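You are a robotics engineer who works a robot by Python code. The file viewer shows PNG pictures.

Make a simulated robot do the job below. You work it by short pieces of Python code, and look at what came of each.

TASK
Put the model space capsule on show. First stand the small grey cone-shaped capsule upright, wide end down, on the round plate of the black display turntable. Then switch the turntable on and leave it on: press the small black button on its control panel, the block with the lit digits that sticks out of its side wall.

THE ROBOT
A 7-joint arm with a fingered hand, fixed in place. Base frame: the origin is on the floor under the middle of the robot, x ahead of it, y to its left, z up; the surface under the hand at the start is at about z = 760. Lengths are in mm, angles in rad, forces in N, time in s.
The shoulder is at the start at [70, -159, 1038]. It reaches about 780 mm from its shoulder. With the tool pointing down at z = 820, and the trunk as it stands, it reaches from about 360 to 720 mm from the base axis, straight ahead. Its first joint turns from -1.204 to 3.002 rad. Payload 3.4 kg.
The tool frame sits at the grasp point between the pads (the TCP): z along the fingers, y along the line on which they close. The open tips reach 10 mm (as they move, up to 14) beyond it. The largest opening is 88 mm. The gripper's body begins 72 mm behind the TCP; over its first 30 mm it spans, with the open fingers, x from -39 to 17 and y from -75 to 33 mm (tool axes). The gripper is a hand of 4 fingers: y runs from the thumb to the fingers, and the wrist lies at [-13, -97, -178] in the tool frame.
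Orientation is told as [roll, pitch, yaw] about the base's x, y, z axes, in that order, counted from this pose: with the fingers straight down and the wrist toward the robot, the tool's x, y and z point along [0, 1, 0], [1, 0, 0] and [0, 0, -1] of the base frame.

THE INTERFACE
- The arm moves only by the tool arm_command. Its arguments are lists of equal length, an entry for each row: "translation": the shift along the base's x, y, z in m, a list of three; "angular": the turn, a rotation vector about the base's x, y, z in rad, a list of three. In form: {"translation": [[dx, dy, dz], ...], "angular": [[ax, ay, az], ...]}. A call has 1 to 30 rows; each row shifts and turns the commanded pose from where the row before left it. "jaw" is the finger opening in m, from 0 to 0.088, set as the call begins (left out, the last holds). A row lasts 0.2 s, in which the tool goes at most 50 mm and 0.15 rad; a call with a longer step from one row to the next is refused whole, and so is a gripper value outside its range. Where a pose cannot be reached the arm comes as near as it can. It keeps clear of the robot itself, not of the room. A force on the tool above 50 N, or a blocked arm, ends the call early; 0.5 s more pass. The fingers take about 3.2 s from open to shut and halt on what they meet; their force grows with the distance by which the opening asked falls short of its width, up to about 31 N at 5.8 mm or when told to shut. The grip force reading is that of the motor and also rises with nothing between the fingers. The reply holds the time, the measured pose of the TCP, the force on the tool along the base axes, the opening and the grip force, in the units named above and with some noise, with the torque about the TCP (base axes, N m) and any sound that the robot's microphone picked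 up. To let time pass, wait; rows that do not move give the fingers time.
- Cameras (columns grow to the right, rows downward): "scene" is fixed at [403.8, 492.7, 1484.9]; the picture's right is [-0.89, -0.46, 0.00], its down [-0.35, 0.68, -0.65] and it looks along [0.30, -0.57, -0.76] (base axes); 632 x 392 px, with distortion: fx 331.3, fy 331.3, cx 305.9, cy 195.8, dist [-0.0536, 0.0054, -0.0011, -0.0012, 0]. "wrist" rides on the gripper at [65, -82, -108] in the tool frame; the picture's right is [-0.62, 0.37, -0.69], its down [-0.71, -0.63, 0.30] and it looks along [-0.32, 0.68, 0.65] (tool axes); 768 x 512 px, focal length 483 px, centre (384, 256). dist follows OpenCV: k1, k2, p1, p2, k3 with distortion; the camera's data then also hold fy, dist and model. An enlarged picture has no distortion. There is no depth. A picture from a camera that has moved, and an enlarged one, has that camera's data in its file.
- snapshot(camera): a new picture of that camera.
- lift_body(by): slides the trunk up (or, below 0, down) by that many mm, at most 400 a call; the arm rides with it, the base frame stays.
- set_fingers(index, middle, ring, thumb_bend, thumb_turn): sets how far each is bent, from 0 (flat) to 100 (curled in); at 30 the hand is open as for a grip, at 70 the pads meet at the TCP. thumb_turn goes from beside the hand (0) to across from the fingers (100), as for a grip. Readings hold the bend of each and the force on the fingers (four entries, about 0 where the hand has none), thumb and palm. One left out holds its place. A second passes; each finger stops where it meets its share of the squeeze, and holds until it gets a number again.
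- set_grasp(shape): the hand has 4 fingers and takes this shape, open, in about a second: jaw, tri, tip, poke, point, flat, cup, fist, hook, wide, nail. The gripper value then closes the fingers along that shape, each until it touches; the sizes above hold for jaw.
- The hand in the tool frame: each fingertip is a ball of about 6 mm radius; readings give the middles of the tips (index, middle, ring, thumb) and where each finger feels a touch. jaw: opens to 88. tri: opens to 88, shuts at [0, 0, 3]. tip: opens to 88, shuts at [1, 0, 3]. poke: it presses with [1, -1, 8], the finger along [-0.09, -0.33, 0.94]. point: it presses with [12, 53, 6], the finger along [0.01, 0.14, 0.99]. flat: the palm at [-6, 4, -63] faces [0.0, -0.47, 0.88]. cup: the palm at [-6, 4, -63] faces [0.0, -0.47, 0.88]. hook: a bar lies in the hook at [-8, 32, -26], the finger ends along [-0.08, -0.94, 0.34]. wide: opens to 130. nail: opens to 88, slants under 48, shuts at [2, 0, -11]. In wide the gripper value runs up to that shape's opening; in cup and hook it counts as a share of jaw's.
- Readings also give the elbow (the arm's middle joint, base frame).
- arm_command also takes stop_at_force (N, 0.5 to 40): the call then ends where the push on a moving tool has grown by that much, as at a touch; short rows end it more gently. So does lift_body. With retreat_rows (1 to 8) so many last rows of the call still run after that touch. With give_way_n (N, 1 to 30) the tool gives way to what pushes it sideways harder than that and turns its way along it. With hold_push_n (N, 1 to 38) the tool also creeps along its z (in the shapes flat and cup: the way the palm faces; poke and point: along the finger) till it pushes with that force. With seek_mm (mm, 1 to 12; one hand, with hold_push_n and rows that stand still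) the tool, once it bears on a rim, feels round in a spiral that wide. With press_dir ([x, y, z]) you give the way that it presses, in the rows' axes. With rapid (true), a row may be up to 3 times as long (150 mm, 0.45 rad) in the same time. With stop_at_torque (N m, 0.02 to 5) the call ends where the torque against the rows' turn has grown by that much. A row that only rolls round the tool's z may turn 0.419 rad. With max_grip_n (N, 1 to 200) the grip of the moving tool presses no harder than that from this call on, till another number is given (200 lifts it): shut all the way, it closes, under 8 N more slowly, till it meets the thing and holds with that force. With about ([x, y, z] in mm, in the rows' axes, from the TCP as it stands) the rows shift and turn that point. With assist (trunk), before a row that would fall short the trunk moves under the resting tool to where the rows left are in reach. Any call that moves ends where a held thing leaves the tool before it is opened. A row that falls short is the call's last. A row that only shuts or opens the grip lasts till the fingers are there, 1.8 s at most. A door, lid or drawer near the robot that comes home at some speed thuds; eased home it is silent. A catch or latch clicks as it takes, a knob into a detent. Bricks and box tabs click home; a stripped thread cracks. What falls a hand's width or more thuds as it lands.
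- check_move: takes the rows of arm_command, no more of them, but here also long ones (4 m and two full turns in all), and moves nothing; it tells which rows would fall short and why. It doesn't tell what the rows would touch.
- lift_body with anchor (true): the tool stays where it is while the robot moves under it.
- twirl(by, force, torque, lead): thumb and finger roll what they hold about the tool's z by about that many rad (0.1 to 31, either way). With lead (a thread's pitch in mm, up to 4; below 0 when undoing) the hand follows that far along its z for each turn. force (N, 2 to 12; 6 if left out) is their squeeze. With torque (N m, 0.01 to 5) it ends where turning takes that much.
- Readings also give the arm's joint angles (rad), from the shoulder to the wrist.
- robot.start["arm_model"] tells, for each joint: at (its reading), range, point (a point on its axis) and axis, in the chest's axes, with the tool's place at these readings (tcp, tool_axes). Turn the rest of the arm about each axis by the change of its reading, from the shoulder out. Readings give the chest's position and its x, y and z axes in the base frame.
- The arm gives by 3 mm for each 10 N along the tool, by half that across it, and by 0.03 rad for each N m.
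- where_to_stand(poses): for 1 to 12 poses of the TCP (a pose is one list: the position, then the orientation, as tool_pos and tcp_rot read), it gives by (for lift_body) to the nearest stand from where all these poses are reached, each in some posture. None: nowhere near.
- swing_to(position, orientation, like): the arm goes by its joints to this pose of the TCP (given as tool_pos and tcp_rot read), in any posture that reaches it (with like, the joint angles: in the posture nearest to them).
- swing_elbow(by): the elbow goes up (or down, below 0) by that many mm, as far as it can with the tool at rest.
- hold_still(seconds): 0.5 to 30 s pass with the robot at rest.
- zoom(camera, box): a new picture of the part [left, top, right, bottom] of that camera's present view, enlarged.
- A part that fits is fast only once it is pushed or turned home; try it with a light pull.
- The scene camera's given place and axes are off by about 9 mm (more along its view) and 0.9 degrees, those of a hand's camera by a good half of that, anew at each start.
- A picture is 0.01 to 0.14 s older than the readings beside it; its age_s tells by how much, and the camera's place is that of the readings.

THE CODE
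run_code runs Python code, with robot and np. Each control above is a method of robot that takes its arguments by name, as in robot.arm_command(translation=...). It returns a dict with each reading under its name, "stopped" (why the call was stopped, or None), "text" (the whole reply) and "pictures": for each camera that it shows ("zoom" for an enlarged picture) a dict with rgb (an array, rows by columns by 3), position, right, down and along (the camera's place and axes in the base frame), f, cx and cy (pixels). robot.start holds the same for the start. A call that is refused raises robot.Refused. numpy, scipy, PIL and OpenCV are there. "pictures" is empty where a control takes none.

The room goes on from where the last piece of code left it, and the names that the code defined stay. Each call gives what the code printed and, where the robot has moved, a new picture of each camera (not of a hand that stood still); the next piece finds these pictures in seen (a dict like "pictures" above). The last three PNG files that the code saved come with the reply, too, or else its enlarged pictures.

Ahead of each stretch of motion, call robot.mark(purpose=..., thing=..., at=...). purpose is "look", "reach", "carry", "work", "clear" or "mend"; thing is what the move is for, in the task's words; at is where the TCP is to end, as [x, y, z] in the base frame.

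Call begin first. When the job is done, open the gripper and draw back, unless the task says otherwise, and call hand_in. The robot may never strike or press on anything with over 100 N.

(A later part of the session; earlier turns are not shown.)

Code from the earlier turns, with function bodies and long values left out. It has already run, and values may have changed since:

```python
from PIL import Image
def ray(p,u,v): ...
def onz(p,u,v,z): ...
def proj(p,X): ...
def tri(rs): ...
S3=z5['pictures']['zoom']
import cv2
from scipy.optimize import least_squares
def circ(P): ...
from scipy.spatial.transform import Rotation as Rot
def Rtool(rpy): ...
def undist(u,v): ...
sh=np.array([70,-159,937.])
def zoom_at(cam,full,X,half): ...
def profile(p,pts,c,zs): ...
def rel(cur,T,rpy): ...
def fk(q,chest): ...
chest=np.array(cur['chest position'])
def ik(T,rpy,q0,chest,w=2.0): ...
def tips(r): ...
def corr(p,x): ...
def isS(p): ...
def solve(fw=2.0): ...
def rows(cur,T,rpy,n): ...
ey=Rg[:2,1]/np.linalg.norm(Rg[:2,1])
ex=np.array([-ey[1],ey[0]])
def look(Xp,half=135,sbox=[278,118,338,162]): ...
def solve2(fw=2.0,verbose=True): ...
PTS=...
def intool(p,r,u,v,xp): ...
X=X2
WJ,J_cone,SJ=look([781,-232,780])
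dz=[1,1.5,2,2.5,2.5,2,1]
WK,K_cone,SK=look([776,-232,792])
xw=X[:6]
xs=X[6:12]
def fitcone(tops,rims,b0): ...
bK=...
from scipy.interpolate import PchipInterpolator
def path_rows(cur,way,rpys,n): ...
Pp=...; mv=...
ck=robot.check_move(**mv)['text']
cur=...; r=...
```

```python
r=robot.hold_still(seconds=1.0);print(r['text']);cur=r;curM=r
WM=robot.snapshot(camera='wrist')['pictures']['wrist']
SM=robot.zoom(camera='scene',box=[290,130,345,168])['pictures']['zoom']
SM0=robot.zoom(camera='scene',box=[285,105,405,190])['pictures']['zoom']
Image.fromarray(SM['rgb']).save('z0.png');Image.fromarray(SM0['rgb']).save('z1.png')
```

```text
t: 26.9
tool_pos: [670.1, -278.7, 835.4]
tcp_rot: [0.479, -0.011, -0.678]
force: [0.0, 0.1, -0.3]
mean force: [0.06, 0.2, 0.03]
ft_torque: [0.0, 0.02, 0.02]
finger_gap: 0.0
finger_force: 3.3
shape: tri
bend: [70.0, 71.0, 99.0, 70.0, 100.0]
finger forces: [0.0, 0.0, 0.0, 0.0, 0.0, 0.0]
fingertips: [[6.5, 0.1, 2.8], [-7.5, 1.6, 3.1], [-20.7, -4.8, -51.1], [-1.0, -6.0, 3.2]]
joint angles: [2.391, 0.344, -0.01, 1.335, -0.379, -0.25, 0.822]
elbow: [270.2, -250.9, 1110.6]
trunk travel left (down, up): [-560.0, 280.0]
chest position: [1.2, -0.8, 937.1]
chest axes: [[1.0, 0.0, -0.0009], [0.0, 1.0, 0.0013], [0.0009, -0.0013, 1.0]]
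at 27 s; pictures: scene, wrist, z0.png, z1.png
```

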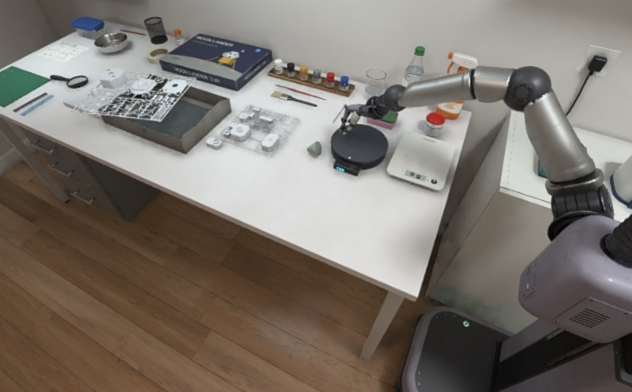

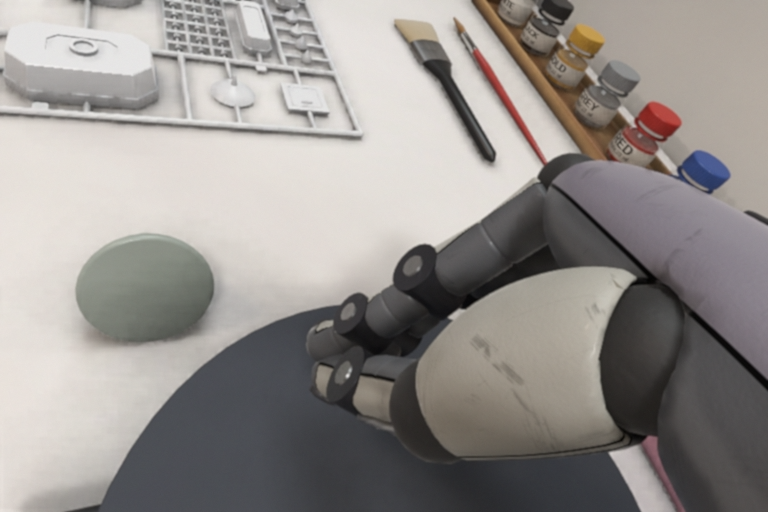

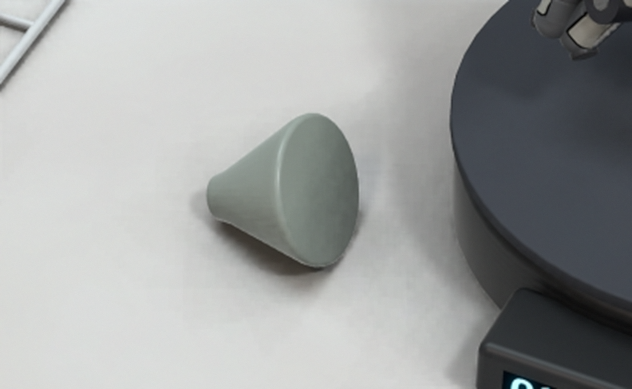

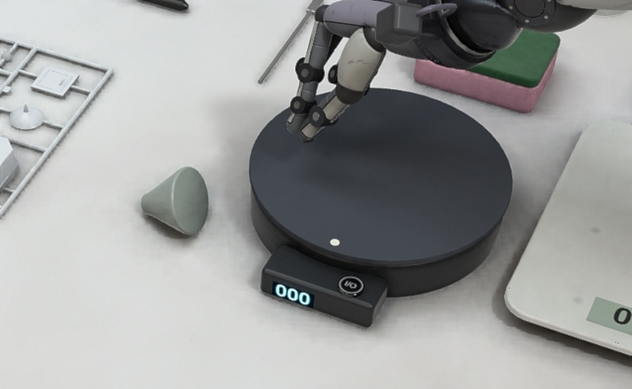

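```python
M_cone=robot.zoom(camera='wrist',box=[40,215,250,355])['pictures']['zoom']
PROF=np.array([(23.2,0),(23.9,0.8),(23.75,2),(9.05,32),(7.75,36.3),(7.2,36.9)])
def conepts(b,a,n=120,prof=PROF):
    u=np.cross(a,[0.3,0.2,1.] if abs(a[2])<.8 else [1.,0,0]);u/=np.linalg.norm(u);v=np.cross(a,u);an=np.linspace(0,2*np.pi,n,endpoint=False)
    return np.concatenate([b+a*h+r_*(np.outer(np.cos(an),u)+np.outer(np.sin(an),v)) for r_,h in prof])
def axv(hd,el): return np.array([np.cos(hd)*np.cos(el),np.sin(hd)*np.cos(el),np.sin(el)])
def fitlying(sil,rim,x0,free=False,z0=761.4):
    def mk(x):
        if free: return x[[0,1,3]],axv(x[2],x[4])
        a=axv(x[2],-np.arctan((23.75-7.75)/34.3));b=np.array([x[0],x[1],0.]);b[2]=z0-conepts(b,a)[:,2].min();return b,a
    def f(x):
        b,a=mk(x);o=[]
        for lst,pr in ((sil,PROF),(rim,[(23.6,0.3)])):
          C=conepts(b,a,prof=pr)
          for p,pts in lst:
            q=corr(p,xs if isS(p) else xw);U=cv2.convexHull(proj(q,C).astype(np.float32));k=((b-q['position'])@q['along'])/q['f']
            o+=[cv2.pointPolygonTest(U,(float(u),float(v)),True)*k for u,v in pts]
        return o
    x0=np.array(x0,float);s_=np.array([1,1,.03,1,.03])[:len(x0)]
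    s=least_squares(lambda y:f(x0+(y-100)*s_),np.ones(len(x0))*100,diff_step=1e-3);x=x0+(s.x-100)*s_
    b,a=mk(x);print('base',b,'axis',a,'heading',np.degrees(x[2]).round(1),'low',conepts(b,a)[:,2].min().round(1),'rms',np.sqrt(np.mean(s.fun**2)).round(2));return b,a
sil=[(WM,[(76.5,291),(84,263),(110,241),(148,233),(188,244),(208,264),(214,286),(204,313),(178,333),(140,340),(105,332),(84,314)]),(SM,[(206,197),(212,177),(216,219),(311,112),(340,128),(359,190),(350,240),(320,267),(296,259)])]
rim=[(SM,[(279,170),(283,220),(288,128)])]
bM,aM=fitlying(sil,rim,[730,-208,0.3,783,-0.43],free=True)
bM,aM=fitlying(sil,rim,[730,-208,0.3])
def draw(p,b,a,fn,r=None):
    v=p['rgb'].copy();q=corr(p,xs if isS(p) else xw)
    for u,w in proj(q,conepts(b,a,50,PROF[[1,4]])): cv2.circle(v,(int(round(u)),int(round(w))),1,(255,0,0),-1)
    if r is not None:
        for P,(u,w) in zip(tips(r),proj(q,tips(r))): cv2.circle(v,(int(u),int(w)),int(6*q['f']/((P-q['position'])@q['along'])),(0,0,255),1)
    Image.fromarray(v).save(fn)
draw(M_cone,bM,aM,'z0.png');draw(SM,bM,aM,'z1.png')
q3=corr(S3,xs)
print('panel top',[onz(q3,u,v,783).round() for u,v in [(117,168),(163,98),(450,192),(410,270)]],'bottom',[onz(q3,u,v,761.4).round() for u,v in [(112,228),(403,324)]])
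```

```text
base [ 730.93 -229.38  782.  ] axis [ 0.91  0.05 -0.41] heading 3.0 low 759.6 rms 0.31
base [ 730.29 -228.96  783.77] axis [ 0.9   0.06 -0.42] heading 3.6 low 761.4 rms 0.67
panel top [array([ 658., -188.,  783.]), array([ 658., -216.,  783.]), array([ 582., -217.,  783.]), array([ 581., -188.,  783.])] bottom [array([ 659., -188.,  761.]), array([ 581., -190.,  761.])]
at 27 s; pictures: z0.png, z1.png
```

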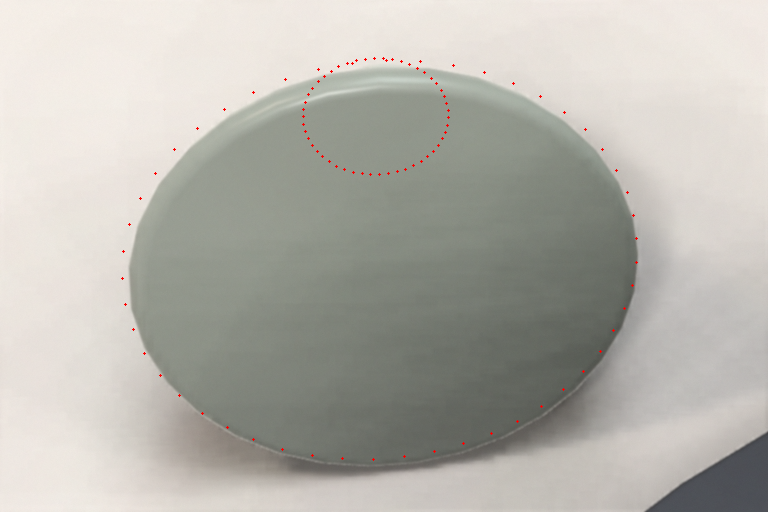

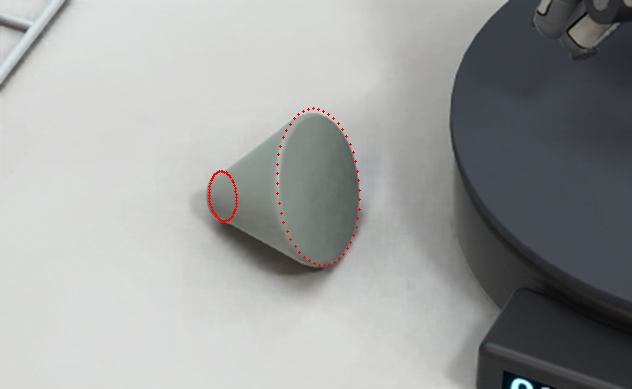

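```python
bM,aM=fitlying(sil,rim,[730,-208,0.3],z0=760)
ZT=760.;ZP=797.5;PC=np.array([619.5,-299.])
def handpts(half=35):
    k=half-35;ch=[[(7.3,35+k,3.5,6),(7,44+k*.9,-5,7.5),(6,47+k*.5,-25,8),(5,33,-60,9)],
      [(-7.5,35+k,3.5,6),(-8,45+k*.9,-5,7.5),(-8.5,51+k*.5,-25,8),(-9,33,-60,9)],
      [(-23,30,-60,9),(-22,14,-27,8),(-21,-5,-32,7.5),(-21,-5,-48,6)],
      [(0,-36-k,2.5,7),(0,-42-k*.7,-14,9),(0,-42-k*.3,-45,11),(-5,-30,-80,14)]]
    o=[]
    for c in ch:
        c=np.array(c,float)
        for i in range(len(c)-1): o+=list(np.linspace(c[i],c[i+1],5))
    for y in np.linspace(-75,33,8):
        for z in (-72,-87,-102):
            for x in (-39,17): o.append([x,y,z,0])
    o+=[[-13,-97,-178,48],[-13,-60,-128,42],[65,-82,-108,22]]
    return np.array(o)
def clear(T,R,half=35):
    H=handpts(half);P=T+H[:,:3]@R.T
    dr=np.linalg.norm(P[:,:2]-PC,axis=1)-91.5;dz=P[:,2]-ZP
    dp=np.where((dr>0)&(dz>0),np.hypot(dr,dz),np.maximum(dr,dz))-H[:,3]
    dq=np.linalg.norm(np.maximum(0,np.abs(P-[620,-203,770])-[40,16,15]),axis=1)-H[:,3]
    dt=P[:,2]-ZT-H[:,3]
    return 'plate %.0f %s panel %.0f table %.0f %s'%(dp.min(),H[dp.argmin(),:3].round(),dq.min(),dt.min(),H[dt.argmin(),:3].round())
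def g1(b,a,rpy,dzrim=-2.0):
    # closing line through the rim on the thumb's side and through the cone's axis
    R=Rtool(rpy);y=R[:,1];rad=-(y-a*(y@a));rad/=np.linalg.norm(rad)
    P=b+a*1.0+23.9*rad
    n=a-y*(y@a);n/=np.linalg.norm(n)
    mid=P+y*21.5-n*dzrim
    return mid-R@np.array([0,-1,3.]),R
for rpy in ([0.6,0,-1.15],[0.75,0,-1.15],[0.85,0,-1.15],[0.6,-0.15,-1.1],[0.75,-0.15,-1.1],[0.85,-0.15,-1.1],[0.75,-0.25,-1.05],[0.9,-0.25,-1.05],[1.0,-0.25,-1.05]):
    T,R=g1(bM,aM,rpy);w=T+R@[-13,-97,-178]
    print(rpy,T.round(1),'a_t',R.T@aM,'reach',np.linalg.norm(w-sh).round(),clear(T,R,34))
```

```text
base [ 730.84 -229.31  782.37] axis [ 0.9   0.05 -0.42] heading 3.2 low 760.0 rms 0.35
[0.6, 0, -1.15] [ 738.1 -226.3  780.1] a_t [0.46 0.32 0.83] reach 528.0 plate -2 [-22.  22. -44.] panel 32 table 7 [-8. 34.  4.]
[0.75, 0, -1.15] [ 737.8 -226.4  779.8] a_t [0.33 0.32 0.89] reach 511.0 plate -8 [-22.  22. -44.] panel 21 table 6 [-8. 34.  4.]
[0.85, 0, -1.15] [ 737.6 -226.5  779.6] a_t [0.24 0.32 0.91] reach 502.0 plate -10 [-22.  22. -44.] panel 13 table 6 [-8. 34.  4.]
[0.6, -0.15, -1.1] [ 737.3 -226.4  779.9] a_t [0.42 0.3  0.86] reach 516.0 plate 0 [-22.  18. -35.] panel 21 table 6 [  0. -35.   2.]
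[0.75, -0.15, -1.1] [ 737.  -226.6  779.6] a_t [0.28 0.3  0.91] reach 502.0 plate -7 [-22.  22. -44.] panel 9 table 6 [  0. -35.   2.]
[0.85, -0.15, -1.1] [ 736.8 -226.8  779.4] a_t [0.19 0.3  0.93] reach 495.0 plate -10 [-22.  22. -44.] panel 1 table 6 [  0. -35.   2.]
[0.75, -0.25, -1.05] [ 736.6 -226.8  779.4] a_t [0.24 0.29 0.93] reach 496.0 plate -5 [-21.  -5. -48.] panel 1 table 2 [  0. -35.   2.]
[0.9, -0.25, -1.05] [ 736.4 -227.   779.1] a_t [0.1  0.29 0.95] reach 488.0 plate -16 [-39. -44. -72.] panel 0 table 2 [  0. -35.   2.]
[1.0, -0.25, -1.05] [ 736.3 -227.1  778.8] a_t [0.01 0.29 0.96] reach 486.0 plate -20 [-39. -29. -72.] panel -7 table 2 [  0. -35.   2.]
at 27 s; pictures: none, as the robot has not moved
```

```python
def g2(b,a,rpy,off=0.0):
    # rim between index and middle, thumb on the opposite face
    R=Rtool(rpy);y=R[:,1];rad=(y-a*(y@a));rad/=np.linalg.norm(rad)
    P=b+a*1.0+23.9*rad
    n=a-y*(y@a);n/=np.linalg.norm(n)
    mid=P-y*23+n*off
    return mid-R@np.array([0,-1,3.]),R
def clearv(T,R,half=35):
    H=handpts(half);P=T+H[:,:3]@R.T
    dr=np.linalg.norm(P[:,:2]-PC,axis=1)-91.5;dz=P[:,2]-ZP
    dp=np.where((dr>0)&(dz>0),np.hypot(dr,dz),np.maximum(dr,dz))-H[:,3]
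    dq=np.linalg.norm(np.maximum(0,np.abs(P-[620,-203,770])-[40,16,15]),axis=1)-H[:,3]
    return dp.min(),dq.min(),(P[:,2]-ZT-H[:,3]).min()
res=[]
for ro in np.arange(0.3,0.9,0.05):
  for pi_ in np.arange(-0.5,0.01,0.05):
    for ya in np.arange(-1.9,-1.3,0.05):
        T,R=g2(bM,aM,[ro,pi_,ya]);at=R.T@aM;re=np.linalg.norm(T+R@[-13,-97,-178]-sh)
        if re<564 and at[1]<-0.05: res.append((min(clearv(T,R,32)),ro,pi_,ya,at[1],re))
res=np.array(res)
for lim in (-0.05,-0.12,-0.18,-0.25):
    s=res[res[:,4]<lim];s=s[np.argsort(-s[:,0])[:3]]
    for k in s:
        T,R=g2(bM,aM,k[1:4]);print(lim,k,T.round(1),R.T@aM,clear(T,R,32))
```

```text
-0.05 [  2.59   0.4   -0.4   -1.4   -0.07 561.79] [ 732.2 -230.1  784.6] [ 0.66 -0.07  0.75] plate 4 [-22.  14. -27.] panel 30 table 3 [  0. -33.   2.]
-0.05 [  2.52   0.45  -0.4   -1.4   -0.07 554.28] [ 732.1 -230.1  784.5] [ 0.62 -0.07  0.78] plate 3 [-22.  14. -27.] panel 27 table 3 [  0. -33.   2.]
-0.05 [  2.37   0.45  -0.35  -1.45  -0.09 561.48] [ 732.5 -230.3  784.3] [ 0.63 -0.09  0.77] plate 2 [-22.  14. -27.] panel 30 table 4 [  0. -33.   2.]
-0.12 [  1.8    0.5   -0.4   -1.5   -0.15 563.55] [ 733.7 -230.2  783.7] [ 0.61 -0.15  0.78] plate 3 [-22.  14. -27.] panel 25 table 2 [  0. -33.   2.]
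-0.12 [  1.64   0.5   -0.35  -1.5   -0.13 562.2 ] [ 733.3 -230.3  783.8] [ 0.6  -0.13  0.79] plate 2 [-22.  14. -27.] panel 27 table 3 [  0. -33.   2.]
-0.12 [  1.39   0.55  -0.35  -1.55  -0.17 563.35] [ 734.  -230.3  783.3] [ 0.57 -0.17  0.8 ] plate 1 [-22.  14. -27.] panel 24 table 3 [  0. -33.   2.]
-0.18 [  0.89   0.6   -0.4   -1.55  -0.19 558.16] [ 734.3 -230.3  783.2] [ 0.53 -0.19  0.82] plate 1 [-22.  18. -35.] panel 19 table 1 [  0. -33.   2.]
-0.18 [ -0.16   0.6   -0.45  -1.55  -0.21 559.95] [ 734.8 -230.2  783. ] [ 0.54 -0.21  0.81] plate 2 [-22.  18. -35.] panel 17 table -0 [  0. -33.   2.]
-0.18 [ -0.43   0.65  -0.45  -1.55  -0.21 553.51] [ 734.6 -230.2  783. ] [ 0.5  -0.21  0.84] plate -0 [-22.  18. -35.] panel 13 table -0 [  0. -33.   2.]
-0.25 [ -0.52   0.65  -0.45  -1.6   -0.25 562.37] [ 735.5 -230.3  782.6] [ 0.51 -0.25  0.82] plate 0 [-22.  18. -35.] panel 16 table -1 [  0. -33.   2.]
-0.25 [ -1.91   0.7   -0.45  -1.6   -0.25 556.21] [ 735.4 -230.3  782.5] [ 0.47 -0.25  0.85] plate -2 [-22.  18. -35.] panel 12 table -1 [  0. -33.   2.]
-0.25 [ -2.     0.7   -0.4   -1.65  -0.28 563.02] [ 735.9 -230.5  782.3] [ 0.47 -0.28  0.84] plate -2 [-22.  18. -35.] panel 14 table 1 [  0. -33.   2.]
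at 27 s; pictures: none, as the robot has not moved
```

```python
R1=[0.40,-0.38,-1.40]
T1,_=g2(bM,aM,R1,0.5);print(T1,clear(T1,Rtool(R1),34))
PRE1=T1+[-1,0,46]
mv=rows(cur,PRE1,R1,10)
t,a=rel(cur,PRE1,R1)
ck=robot.check_move(translation=mv['translation']+[list((T1-PRE1)/1000)],angular=mv['angular']+[[0,0,0]])['text'];print(ck)
def drawhand(p,r,fn,half):
    v=np.clip((p['rgb']/255.)**0.7*255,0,255).astype(np.uint8);q=corr(p,xs if isS(p) else xw);H=handpts(half)[[0,4,9,14,15,19,24,29,30,34,39,44,45,49,54]];P=np.array(r['tool_pos'])+H[:,:3]@Rtool(r['tcp_rot']).T
    for i,(Pk,(u,w)) in enumerate(zip(P,proj(q,P))): cv2.circle(v,(int(u),int(w)),int(H[i,3]*q['f']/((Pk-q['position'])@q['along'])),[(255,0,0),(0,200,0),(0,0,255),(255,160,0)][i//4],1)
    Image.fromarray(v).save(fn)
if ck.startswith('every'):
    robot.mark(purpose='mend',thing='small grey cone-shaped capsule',at=list(T1))
    r=robot.arm_command(**mv,jaw=0.058);print(r['text']);cur=r;curN=r
    WN,N_cone,SN=look(bM+aM*14,half=100,sbox=[285,112,365,165])
    drawhand(SN,cur,'z2.png',34)
```

```text
[ 732.48 -230.16  784.42] plate 4 [-22.  14. -27.] panel 31 table 2 [  0. -35.   2.]
every row is in reach
fingertips at the last pose, as now bent (base frame): [[739.0, -229.0, 784.0], [728.0, -235.0, 780.0], [691.0, -218.0, 818.0], [732.0, -226.0, 779.0]]
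t: 30.3
tool_pos: [731.1, -230.3, 830.3]
tcp_rot: [0.401, -0.376, -1.398]
force: [0.2, 0.6, 1.3]
ft_torque: [-0.01, 0.01, 0.03]
finger_gap: 59.1
finger_force: 0.0
shape: tri
bend: [44.0, 44.0, 95.0, 42.0, 100.0]
finger forces: [0.1, 0.0, 0.0, 0.0, 0.1, 0.1]
fingertips: [[6.6, 34.8, 3.1], [-7.5, 34.6, 3.2], [-21.7, -6.5, -47.3], [-1.6, -36.3, 2.9]]
joint angles: [1.932, -0.12, -0.007, 0.684, -1.145, -1.044, 2.105]
elbow: [339.4, -124.0, 1006.2]
joints allow a turn about the tool's z of: [0.175, -2.443]
trunk travel left (down, up): [-560.0, 280.0]
chest position: [1.5, -0.3, 937.2]
chest axes: [[1.0, 0.0, -0.0012], [0.0, 1.0, 0.0008], [0.0012, -0.0008, 1.0]]
at 30 s; pictures: scene, wrist, z0.png, z1.png, z2.png
```

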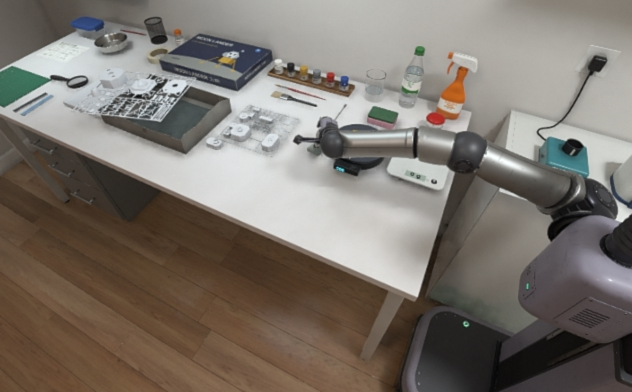

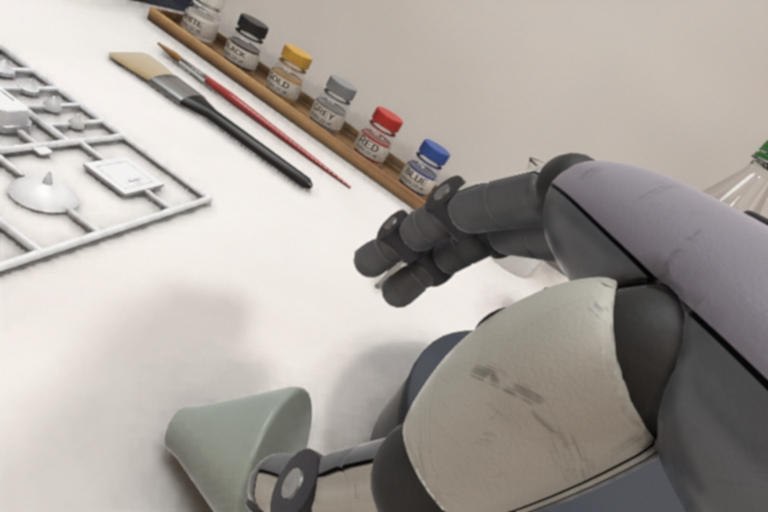

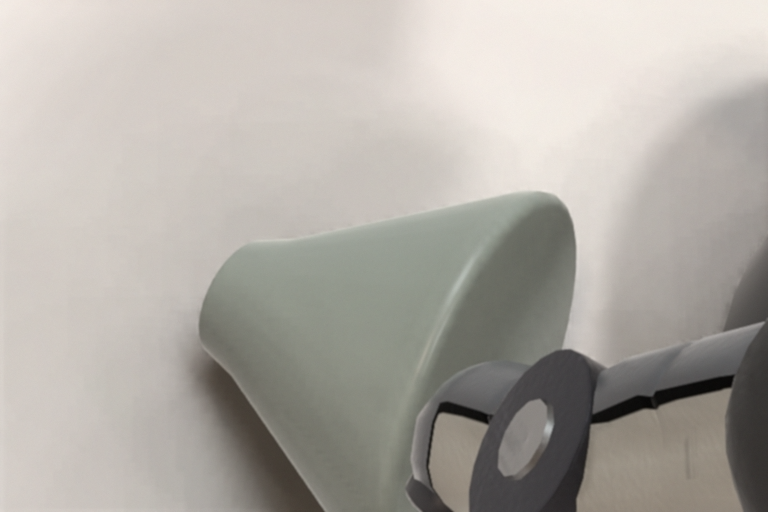

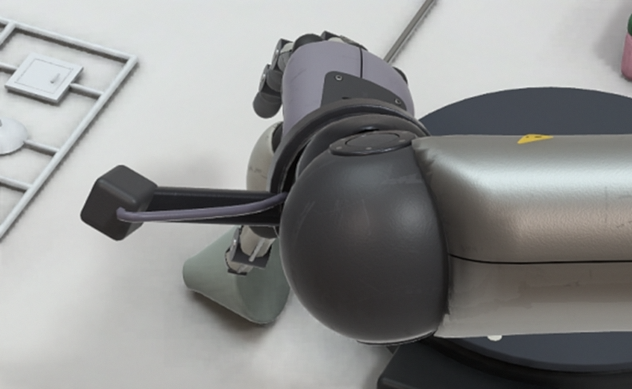

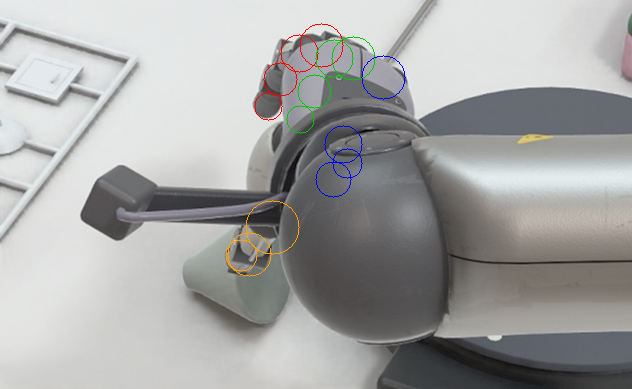

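```python
silN=[(N_cone,[(199,332),(207,290),(228,256),(250,241),(520,192),(555,196),(573,222),(576,262),(566,335)])]
bN,aN=fitlying(silN,[],[731,-229,0.05],z0=760)
bN,aN=fitlying(sil+silN,rim,[731,-229,0.05,782,-0.42],free=True)
bN,aN=fitlying(sil+silN,rim,[731,-229,0.05],z0=760)
draw(N_cone,bM,aM,'z0.png',cur)
zz=robot.zoom(camera='scene',box=[303,139,327,155])['pictures']['zoom'];drawhand(zz,cur,'z1.png',35)
Image.fromarray(np.clip((zz['rgb']/255.)**0.6*255,0,255).astype(np.uint8)).save('z2.png')
q=corr(WN,xw);print(proj(q,np.array([PTS['spike'],PTS['corner']])))
print([ (np.linalg.norm(onz(q,u,v,ZP)[:2]-PC)).round(1) for u,v in [(408,385),(420,356),(445,334),(470,330)]])
```

```text
base [ 730.06 -228.14  782.37] axis [ 0.91 -0.02 -0.42] heading -1.1 low 760.0 rms 0.21
base [ 730.45 -229.17  782.35] axis [ 0.91  0.02 -0.41] heading 1.5 low 759.9 rms 0.5
base [ 730.52 -229.19  782.37] axis [ 0.91  0.02 -0.42] heading 1.5 low 760.0 rms 0.51
[[ 47.78 172.41]
 [206.06 200.35]]
[np.float64(89.3), np.float64(89.4), np.float64(91.1), np.float64(92.0)]
at 30 s; pictures: z0.png, z1.png, z2.png
```

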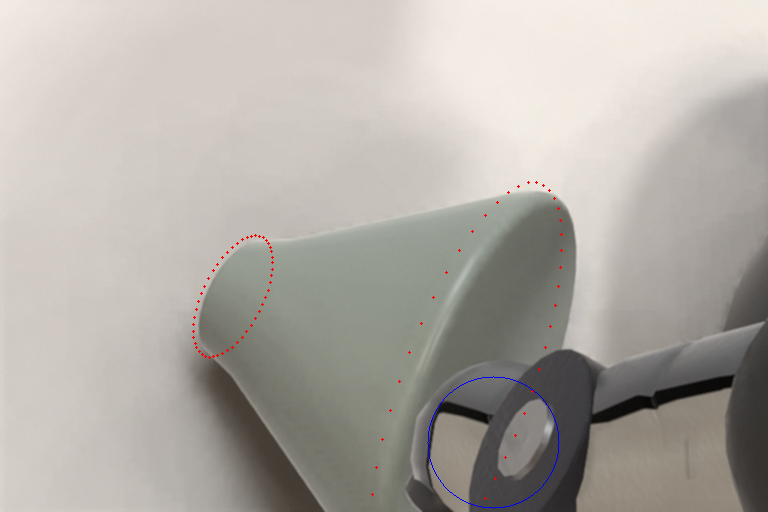

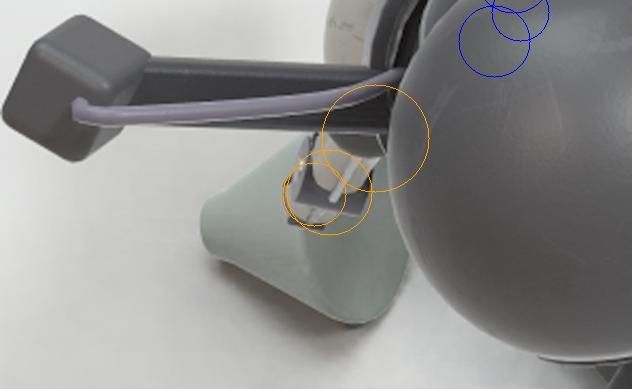

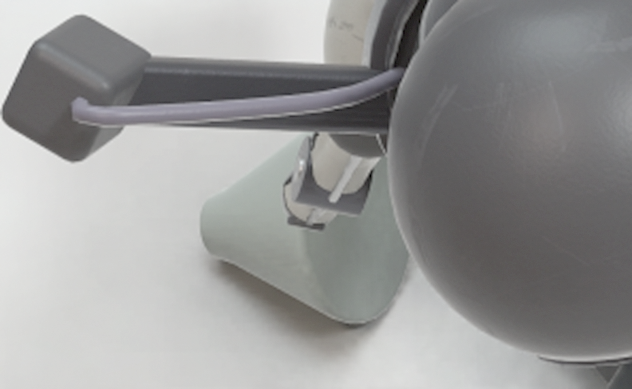

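```python
bN=np.array([730.3,-228.7,782.4]);aN=axv(np.radians(0.5),-0.436)
R1=[0.44,-0.37,-1.46]
T1,R_=g2(bN,aN,R1,1.0);T1=T1+2.0*np.array([0.42,0,0.91]);print(T1,R_.T@aN,clear(T1,R_,35),np.linalg.norm(T1+R_@[-13,-97,-178]-sh))
mv=rows(cur,T1,R1,8)
ck=robot.check_move(**mv)['text'];print(ck)
def relcone(P,b,a):
    P=np.atleast_2d(P)-b;h=P@a;rad=P-np.outer(h,a);return np.c_[h,np.linalg.norm(rad,axis=1)]
if ck.startswith('every'):
    robot.mark(purpose='mend',thing='small grey cone-shaped capsule',at=list(T1))
    r=robot.arm_command(**mv,stop_at_force=3);print(r['text']);cur=r;curO=r
    WO,O_cone,SO=look(bN+aN*8,half=135,sbox=[288,122,358,172])
    draw(O_cone,bN,aN,'z0.png',cur);print(relcone(tips(cur),bN,aN))
```

```text
[ 733.23 -229.71  785.96] [ 0.63 -0.07  0.77] plate 5 [-22.  14. -27.] panel 31 table 4 [  0. -36.   2.] 565.2733625898575
every row is in reach
fingertips at the last pose, as now bent (base frame): [[745.0, -261.0, 799.0], [732.0, -265.0, 793.0], [693.0, -216.0, 815.0], [731.0, -198.0, 770.0]]
t: 32.7
tool_pos: [732.7, -228.5, 785.4]
tcp_rot: [0.44, -0.377, -1.46]
force: [0.0, 0.7, -1.2]
ft_torque: [0.0, 0.0, 0.03]
finger_gap: 59.1
finger_force: 0.1
shape: tri
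bend: [44.0, 44.0, 95.0, 42.0, 100.0]
finger forces: [0.1, 0.0, 0.0, 0.0, 0.0, 0.0]
fingertips: [[6.6, 34.8, 3.1], [-7.5, 34.6, 3.2], [-21.7, -6.5, -47.3], [-1.6, -36.3, 2.9]]
joint angles: [1.789, -0.136, -0.044, 0.571, -1.141, -1.066, 2.192]
elbow: [348.0, -120.6, 972.4]
joints allow a turn about the tool's z of: [0.0, -1.396]
trunk travel left (down, up): [-560.0, 280.0]
chest position: [1.5, -0.3, 937.2]
chest axes: [[1.0, 0.0, -0.0012], [0.0, 1.0, 0.0007], [0.0012, -0.0007, 1.0]]
[[  5.06  37.01]
 [ -3.79  35.85]
 [-48.82  18.98]
 [  4.66  34.9 ]]
at 33 s; pictures: scene, wrist, z1.png, z0.png
```

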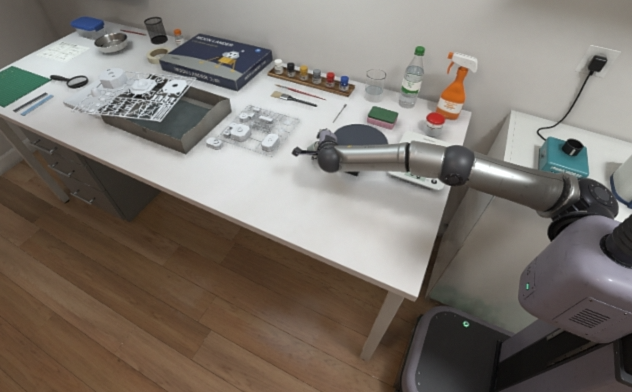

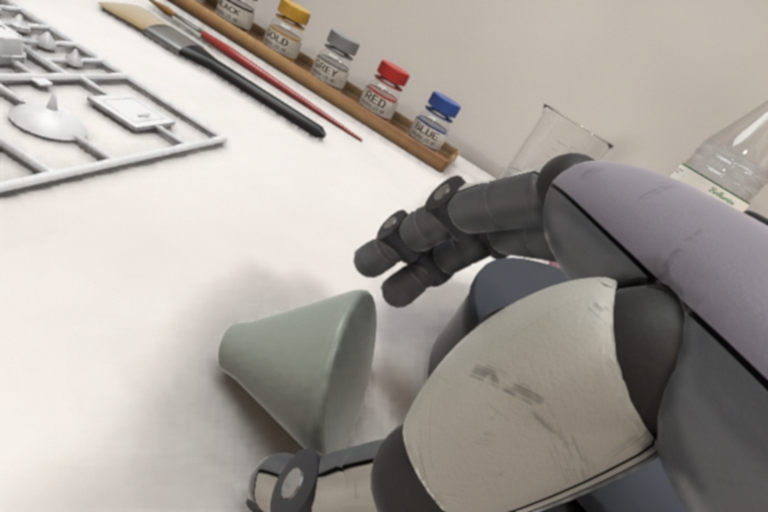

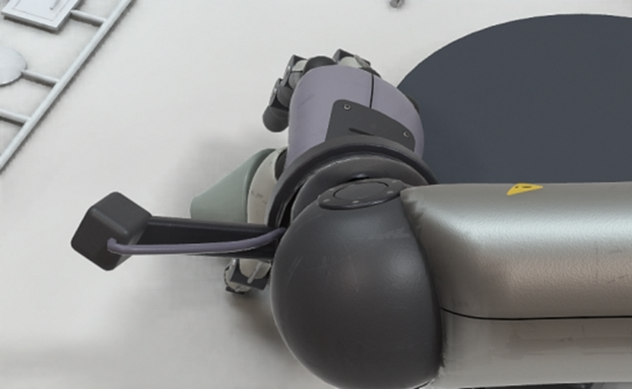

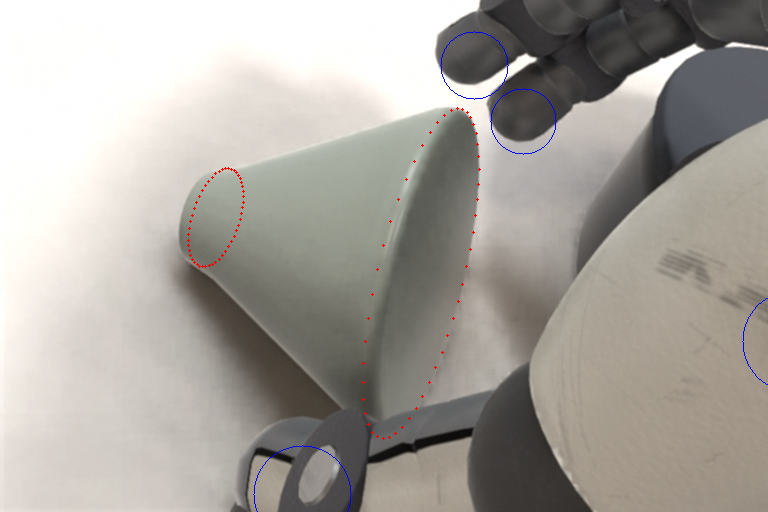

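```python
robot.mark(purpose='mend',thing='small grey cone-shaped capsule',at=list(T1))
r=robot.arm_command(translation=[[0,0,0]]*8,angular=[[0,0,0]]*8,jaw=0.0,max_grip_n=6);print(r['text']);cur=r;curP=r
WP,P_cone,SP=look(bN+aN*8,half=135,sbox=[288,122,358,172])
draw(P_cone,bN,aN,'z2.png',cur);print(relcone(tips(cur),bN,aN))
```

```text
t: 35.4
tool_pos: [732.7, -228.4, 785.2]
tcp_rot: [0.439, -0.377, -1.458]
force: [0.5, 0.4, 0.5]
mean force: [-0.01, 0.02, 0.26]
ft_torque: [0.0, 0.0, -0.04]
finger_gap: 36.2
finger_force: 5.6
shape: tri
bend: [55.0, 55.0, 100.0, 53.0, 100.0]
finger forces: [3.5, 3.0, 0.1, 0.0, 5.6, 0.0]
fingertips: [[7.1, 21.6, 3.0], [-7.0, 22.6, 3.4], [-21.3, -5.2, -54.7], [0.1, -26.7, 2.4]]
touch: [[5.8, 19.1, 2.5], [-4.3, 19.8, 6.7], -, [-1.4, -23.3, 1.4]]
joint angles: [1.789, -0.136, -0.044, 0.569, -1.141, -1.066, 2.19]
elbow: [348.0, -120.6, 972.4]
joints allow a turn about the tool's z of: [0.0, -1.396]
trunk travel left (down, up): [-560.0, 280.0]
chest position: [1.5, -0.3, 937.2]
chest axes: [[1.0, 0.0, -0.0011], [0.0, 1.0, 0.0007], [0.0011, -0.0007, 1.0]]
[[  6.34  24.12]
 [ -2.36  23.87]
 [-54.28  23.13]
 [  4.72  25.51]]
at 35 s; pictures: scene, wrist, z0.png, z1.png, z2.png
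```

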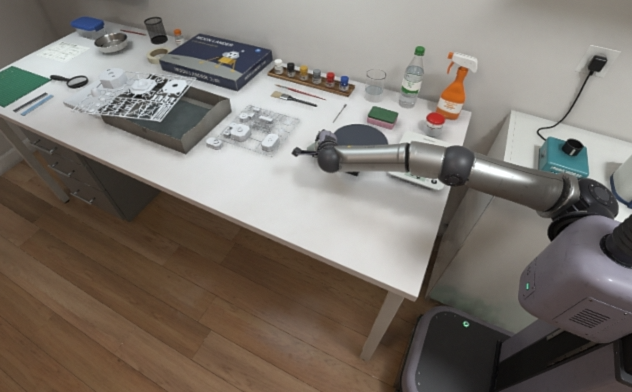

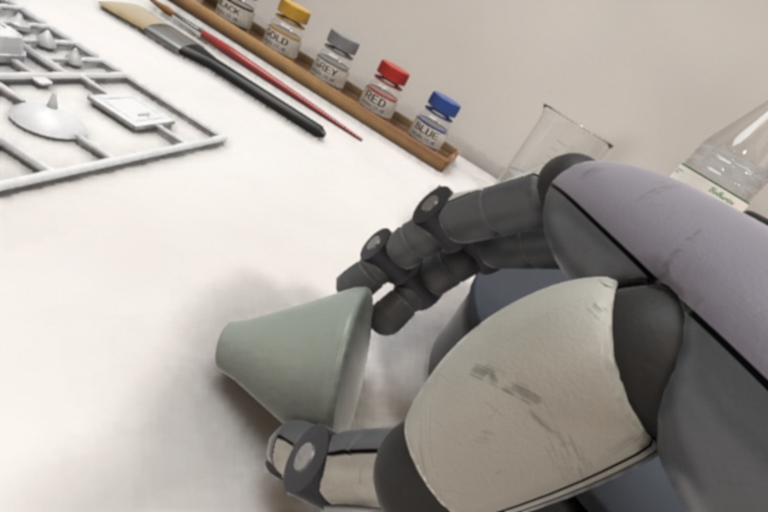

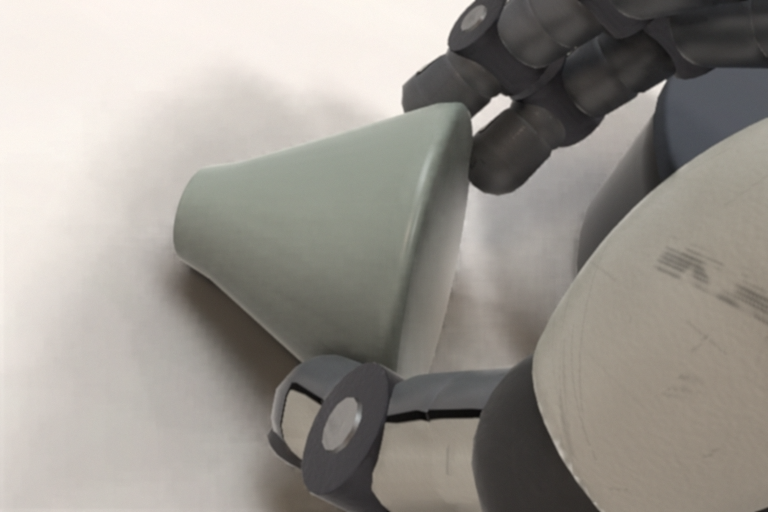

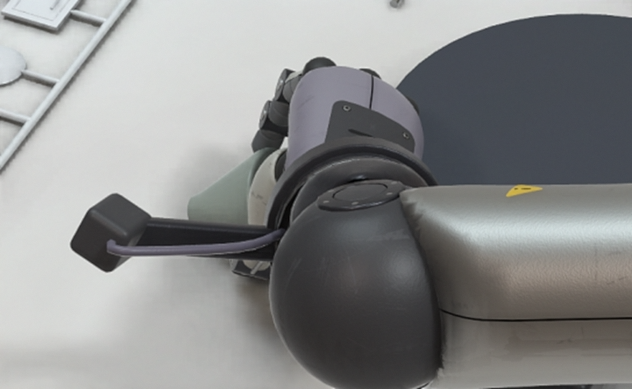

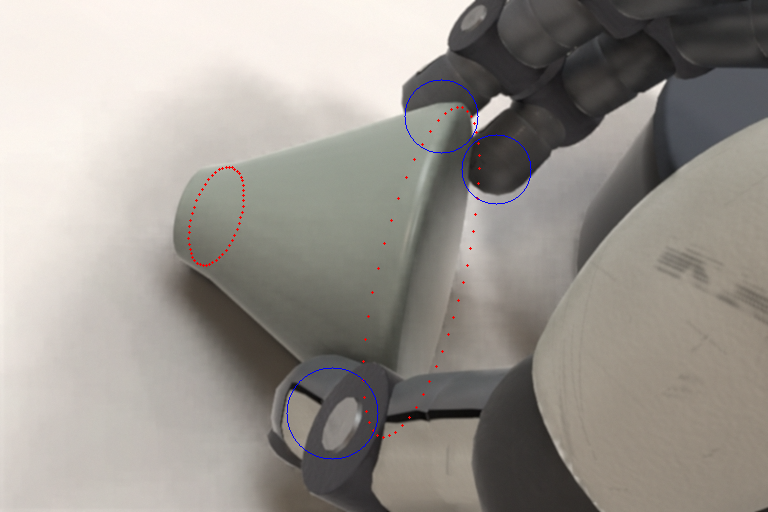

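```python
robot.mark(purpose='mend',thing='small grey cone-shaped capsule',at=[620,-300,820])
mv=rows(cur,np.array(cur['tool_pos'])+[-1,1,16],R1,5)
r=robot.arm_command(**mv);print(r['text']);cur=r;curQ=r
WQ,Q_cone,SQ=look(bN+aN*8+np.array(cur['tool_pos'])-curP['tool_pos'],half=135,sbox=[288,122,358,172])
```

```text
t: 36.8
tool_pos: [732.3, -229.0, 801.8]
tcp_rot: [0.442, -0.371, -1.463]
force: [-0.1, 0.6, -0.3]
ft_torque: [0.02, 0.0, -0.03]
finger_gap: 36.2
finger_force: 5.9
shape: tri
bend: [56.0, 55.0, 100.0, 53.0, 100.0]
finger forces: [3.3, 2.8, 0.1, 0.0, 5.5, 0.0]
fingertips: [[7.1, 21.6, 3.0], [-7.0, 22.6, 3.4], [-20.9, -4.0, -55.8], [1.1, -27.5, 2.9]]
touch: [[6.1, 19.3, 2.1], [-2.8, 19.6, 7.1], -, [-0.6, -23.3, 1.9]]
joint angles: [1.836, -0.14, -0.04, 0.607, -1.133, -1.065, 2.187]
elbow: [345.9, -118.8, 982.5]
joints allow a turn about the tool's z of: [0.0, -1.396]
trunk travel left (down, up): [-560.0, 280.0]
chest position: [1.6, -0.3, 937.2]
chest axes: [[1.0, 0.0, -0.0012], [0.0, 1.0, 0.0007], [0.0012, -0.0007, 1.0]]
at 37 s; pictures: scene, wrist, z0.png, z1.png
```

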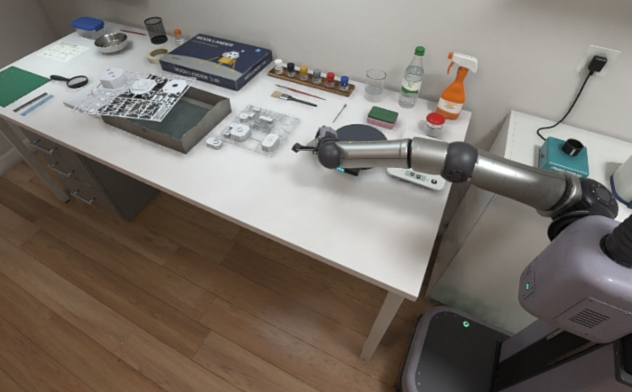

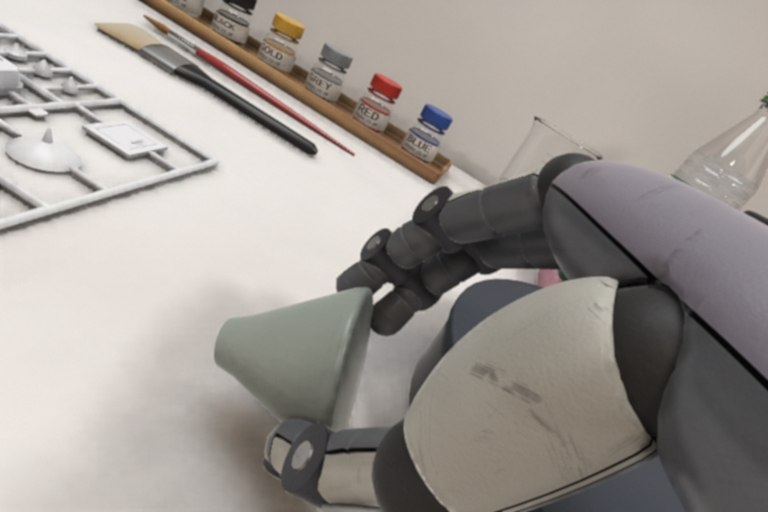

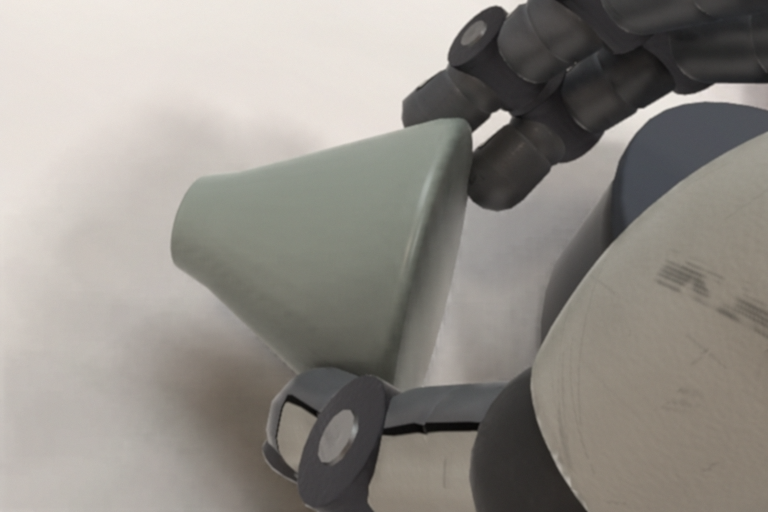

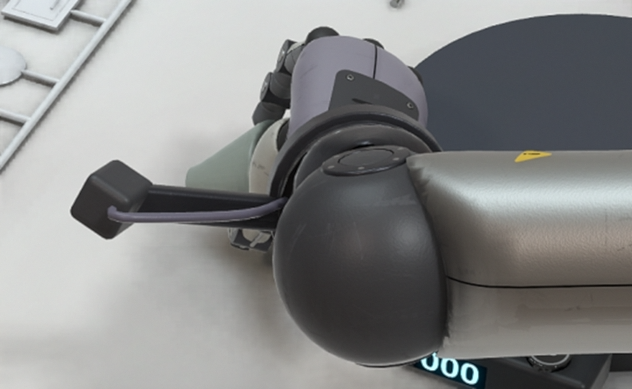

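```python
silQ=[(Q_cone,[(171,247),(176,212),(196,179),(176,264),(440,119),(463,120),(472,140),(464,215),(450,285),(434,352),(330,151),(250,327)]),(SQ,[(185,186),(190,171),(262,122)])]
rimQ=[(Q_cone,[(404,300),(420,230),(395,370)])]
bQ,aQ=fitlying(silQ,rimQ,[730,-229,0.15,799,-0.42],free=True)
draw(Q_cone,bQ,aQ,'z0.png',cur)
RQ=Rtool(cur['tcp_rot']);a_t=RQ.T@aQ;b_t=RQ.T@(bQ-cur['tool_pos']);print('in tool',a_t,b_t);print(relcone(tips(cur),bQ,aQ))
from scipy.optimize import brentq
def setdown(hd,pitch,bxy):
    ro=brentq(lambda k:(Rtool([k,pitch,0])@a_t)[2]+np.sin(0.436),-0.5,1.2)
    a=Rtool([ro,pitch,0])@a_t;rpy=[ro,pitch,hd-np.arctan2(a[1],a[0])]
    return np.r_[bxy,ZP+22.4]-Rtool(rpy)@b_t,rpy
for hd in (np.radians(70),np.radians(90)):
    bxy=PC-10*np.array([np.cos(hd),np.sin(hd)])
    T2,R2=setdown(hd,-0.1,bxy);print('set',T2,np.array(R2),clear(T2,Rtool(R2),34))
    R3=[-0.45,0,hd-np.radians(110)];T3,R_=g2(np.r_[bxy,ZP+22.4],axv(hd,-0.436),R3);print('regrip',T3,np.array(R3),R_.T@axv(hd,-0.436),clear(T3,R_,34))
    R4=[1.1,0.1,-0.9];T4=np.r_[PC,ZP+24];print('final',Rtool(R4)@R_.T@axv(hd,-0.436),clear(T4,Rtool(R4),34))
    seq=[(T2+[0,0,15],R2),(T3,R3),(T4,R4)];c=cur;tr=[];an=[]
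    for T,rp in seq:
        t,a=rel(c,T,rp);tr.append(t);an.append(a);c={'tool_pos':T,'tcp_rot':rp}
    print(robot.check_move(translation=tr,angular=an)['text'])
    q=np.array(cur['joint angles']);c=cur
    for T,rp in seq:
        for s in (0.33,0.67,1):
            q,e=ik(np.array(c['tool_pos'])*(1-s)+T*s,np.array(c['tcp_rot'])*(1-s)+np.array(rp)*s,q,chest,w=np.array([2,6,6,2,1,1,1]));print('   ',q,round(e,1))
        c={'tool_pos':T,'tcp_rot':rp}
```

```text
base [ 728.89 -225.54  800.37] axis [ 0.93  0.13 -0.34] heading 8.1 low 777.4 rms 0.45
in tool [ 0.72 -0.15  0.68] [-2.71 -4.06 -1.33]
[[  6.02  27.15]
 [ -3.97  27.13]
 [-50.11  28.04]
 [  9.22  22.29]]
set [ 621.08 -307.6   819.93] [ 0.33 -0.1  -0.47] plate 10 [  0. -35.   2.] panel 71 table 47 [  0. -35.   2.]
regrip [ 622.05 -301.92  818.89] [-0.45  0.   -0.7 ] [ 0.95 -0.31  0.01] plate 9 [ 7. 34.  4.] panel 60 table 47 [ 7. 34.  4.]
final [0.21 0.45 0.87] plate 6 [-8. 34.  4.] panel 57 table 44 [-8. 34.  4.]
every row is in reach
fingertips at the last pose, as now bent (base frame): [[639.0, -313.0, 825.0], [633.0, -316.0, 812.0], [572.0, -333.0, 829.0], [606.0, -276.0, 824.0]]
    [ 2.22 -0.06 -0.1   1.28 -1.33 -0.54  2.31] 0.0
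    [ 2.4   0.06 -0.21  1.52 -1.47 -0.11  2.16] 0.0
    [ 2.48  0.16 -0.36  1.54 -2.02  0.29  2.38] 0.0
    [ 2.38 -0.1  -0.49  1.47 -2.48  0.34  3.  ] 0.1
    [ 2.06 -0.4  -0.99  1.32 -2.19  0.67  3.  ] 15.9
    [ 1.29 -0.4  -2.27  1.19 -1.47  1.33  3.  ] 22.7
    [ 1.42 -0.4  -2.    1.36 -1.19  1.31  3.  ] 17.7
    [ 1.49 -0.4  -1.76  1.55 -0.83  1.31  3.  ] 13.9
    [ 1.82 -0.4  -1.16  1.77 -0.52  1.19  2.72] 0.3
set [ 623.92 -306.54  819.93] [ 0.33 -0.1  -0.12] plate 10 [  0. -35.   2.] panel 80 table 47 [  0. -35.   2.]
regrip [ 622.9  -300.88  818.89] [-0.45  0.   -0.35] [ 0.95 -0.31  0.01] plate 9 [ 7. 34.  4.] panel 69 table 47 [ 7. 34.  4.]
final [0.21 0.45 0.87] plate 6 [-8. 34.  4.] panel 57 table 44 [-8. 34.  4.]
every row is in reach
fingertips at the last pose, as now bent (base frame): [[639.0, -313.0, 825.0], [633.0, -316.0, 812.0], [571.0, -333.0, 829.0], [606.0, -276.0, 824.0]]
    [ 2.25 -0.04 -0.12  1.33 -1.45 -0.42  2.36] 0.0
    [ 2.39  0.11 -0.26  1.49 -1.52  0.12  2.02] 0.0
    [ 2.4   0.25 -0.39  1.35 -2.03  0.62  2.12] 0.0
    [ 2.43  0.13 -0.34  1.42 -2.42  0.38  2.47] 0.0
    [ 2.36 -0.08 -0.41  1.4  -2.86  0.36  2.99] 0.0
    [ 2.12 -0.4  -0.79  1.31 -2.61  0.54  3.  ] 0.6
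    [ 2.17 -0.28 -0.83  1.37 -2.02  0.66  2.79] 0.0
    [ 2.18 -0.22 -0.85  1.56 -1.34  0.79  2.57] 0.0
    [ 2.1  -0.23 -0.83  1.77 -0.66  1.02  2.43] 0.0
at 37 s; pictures: scene, wrist, z0.png
```

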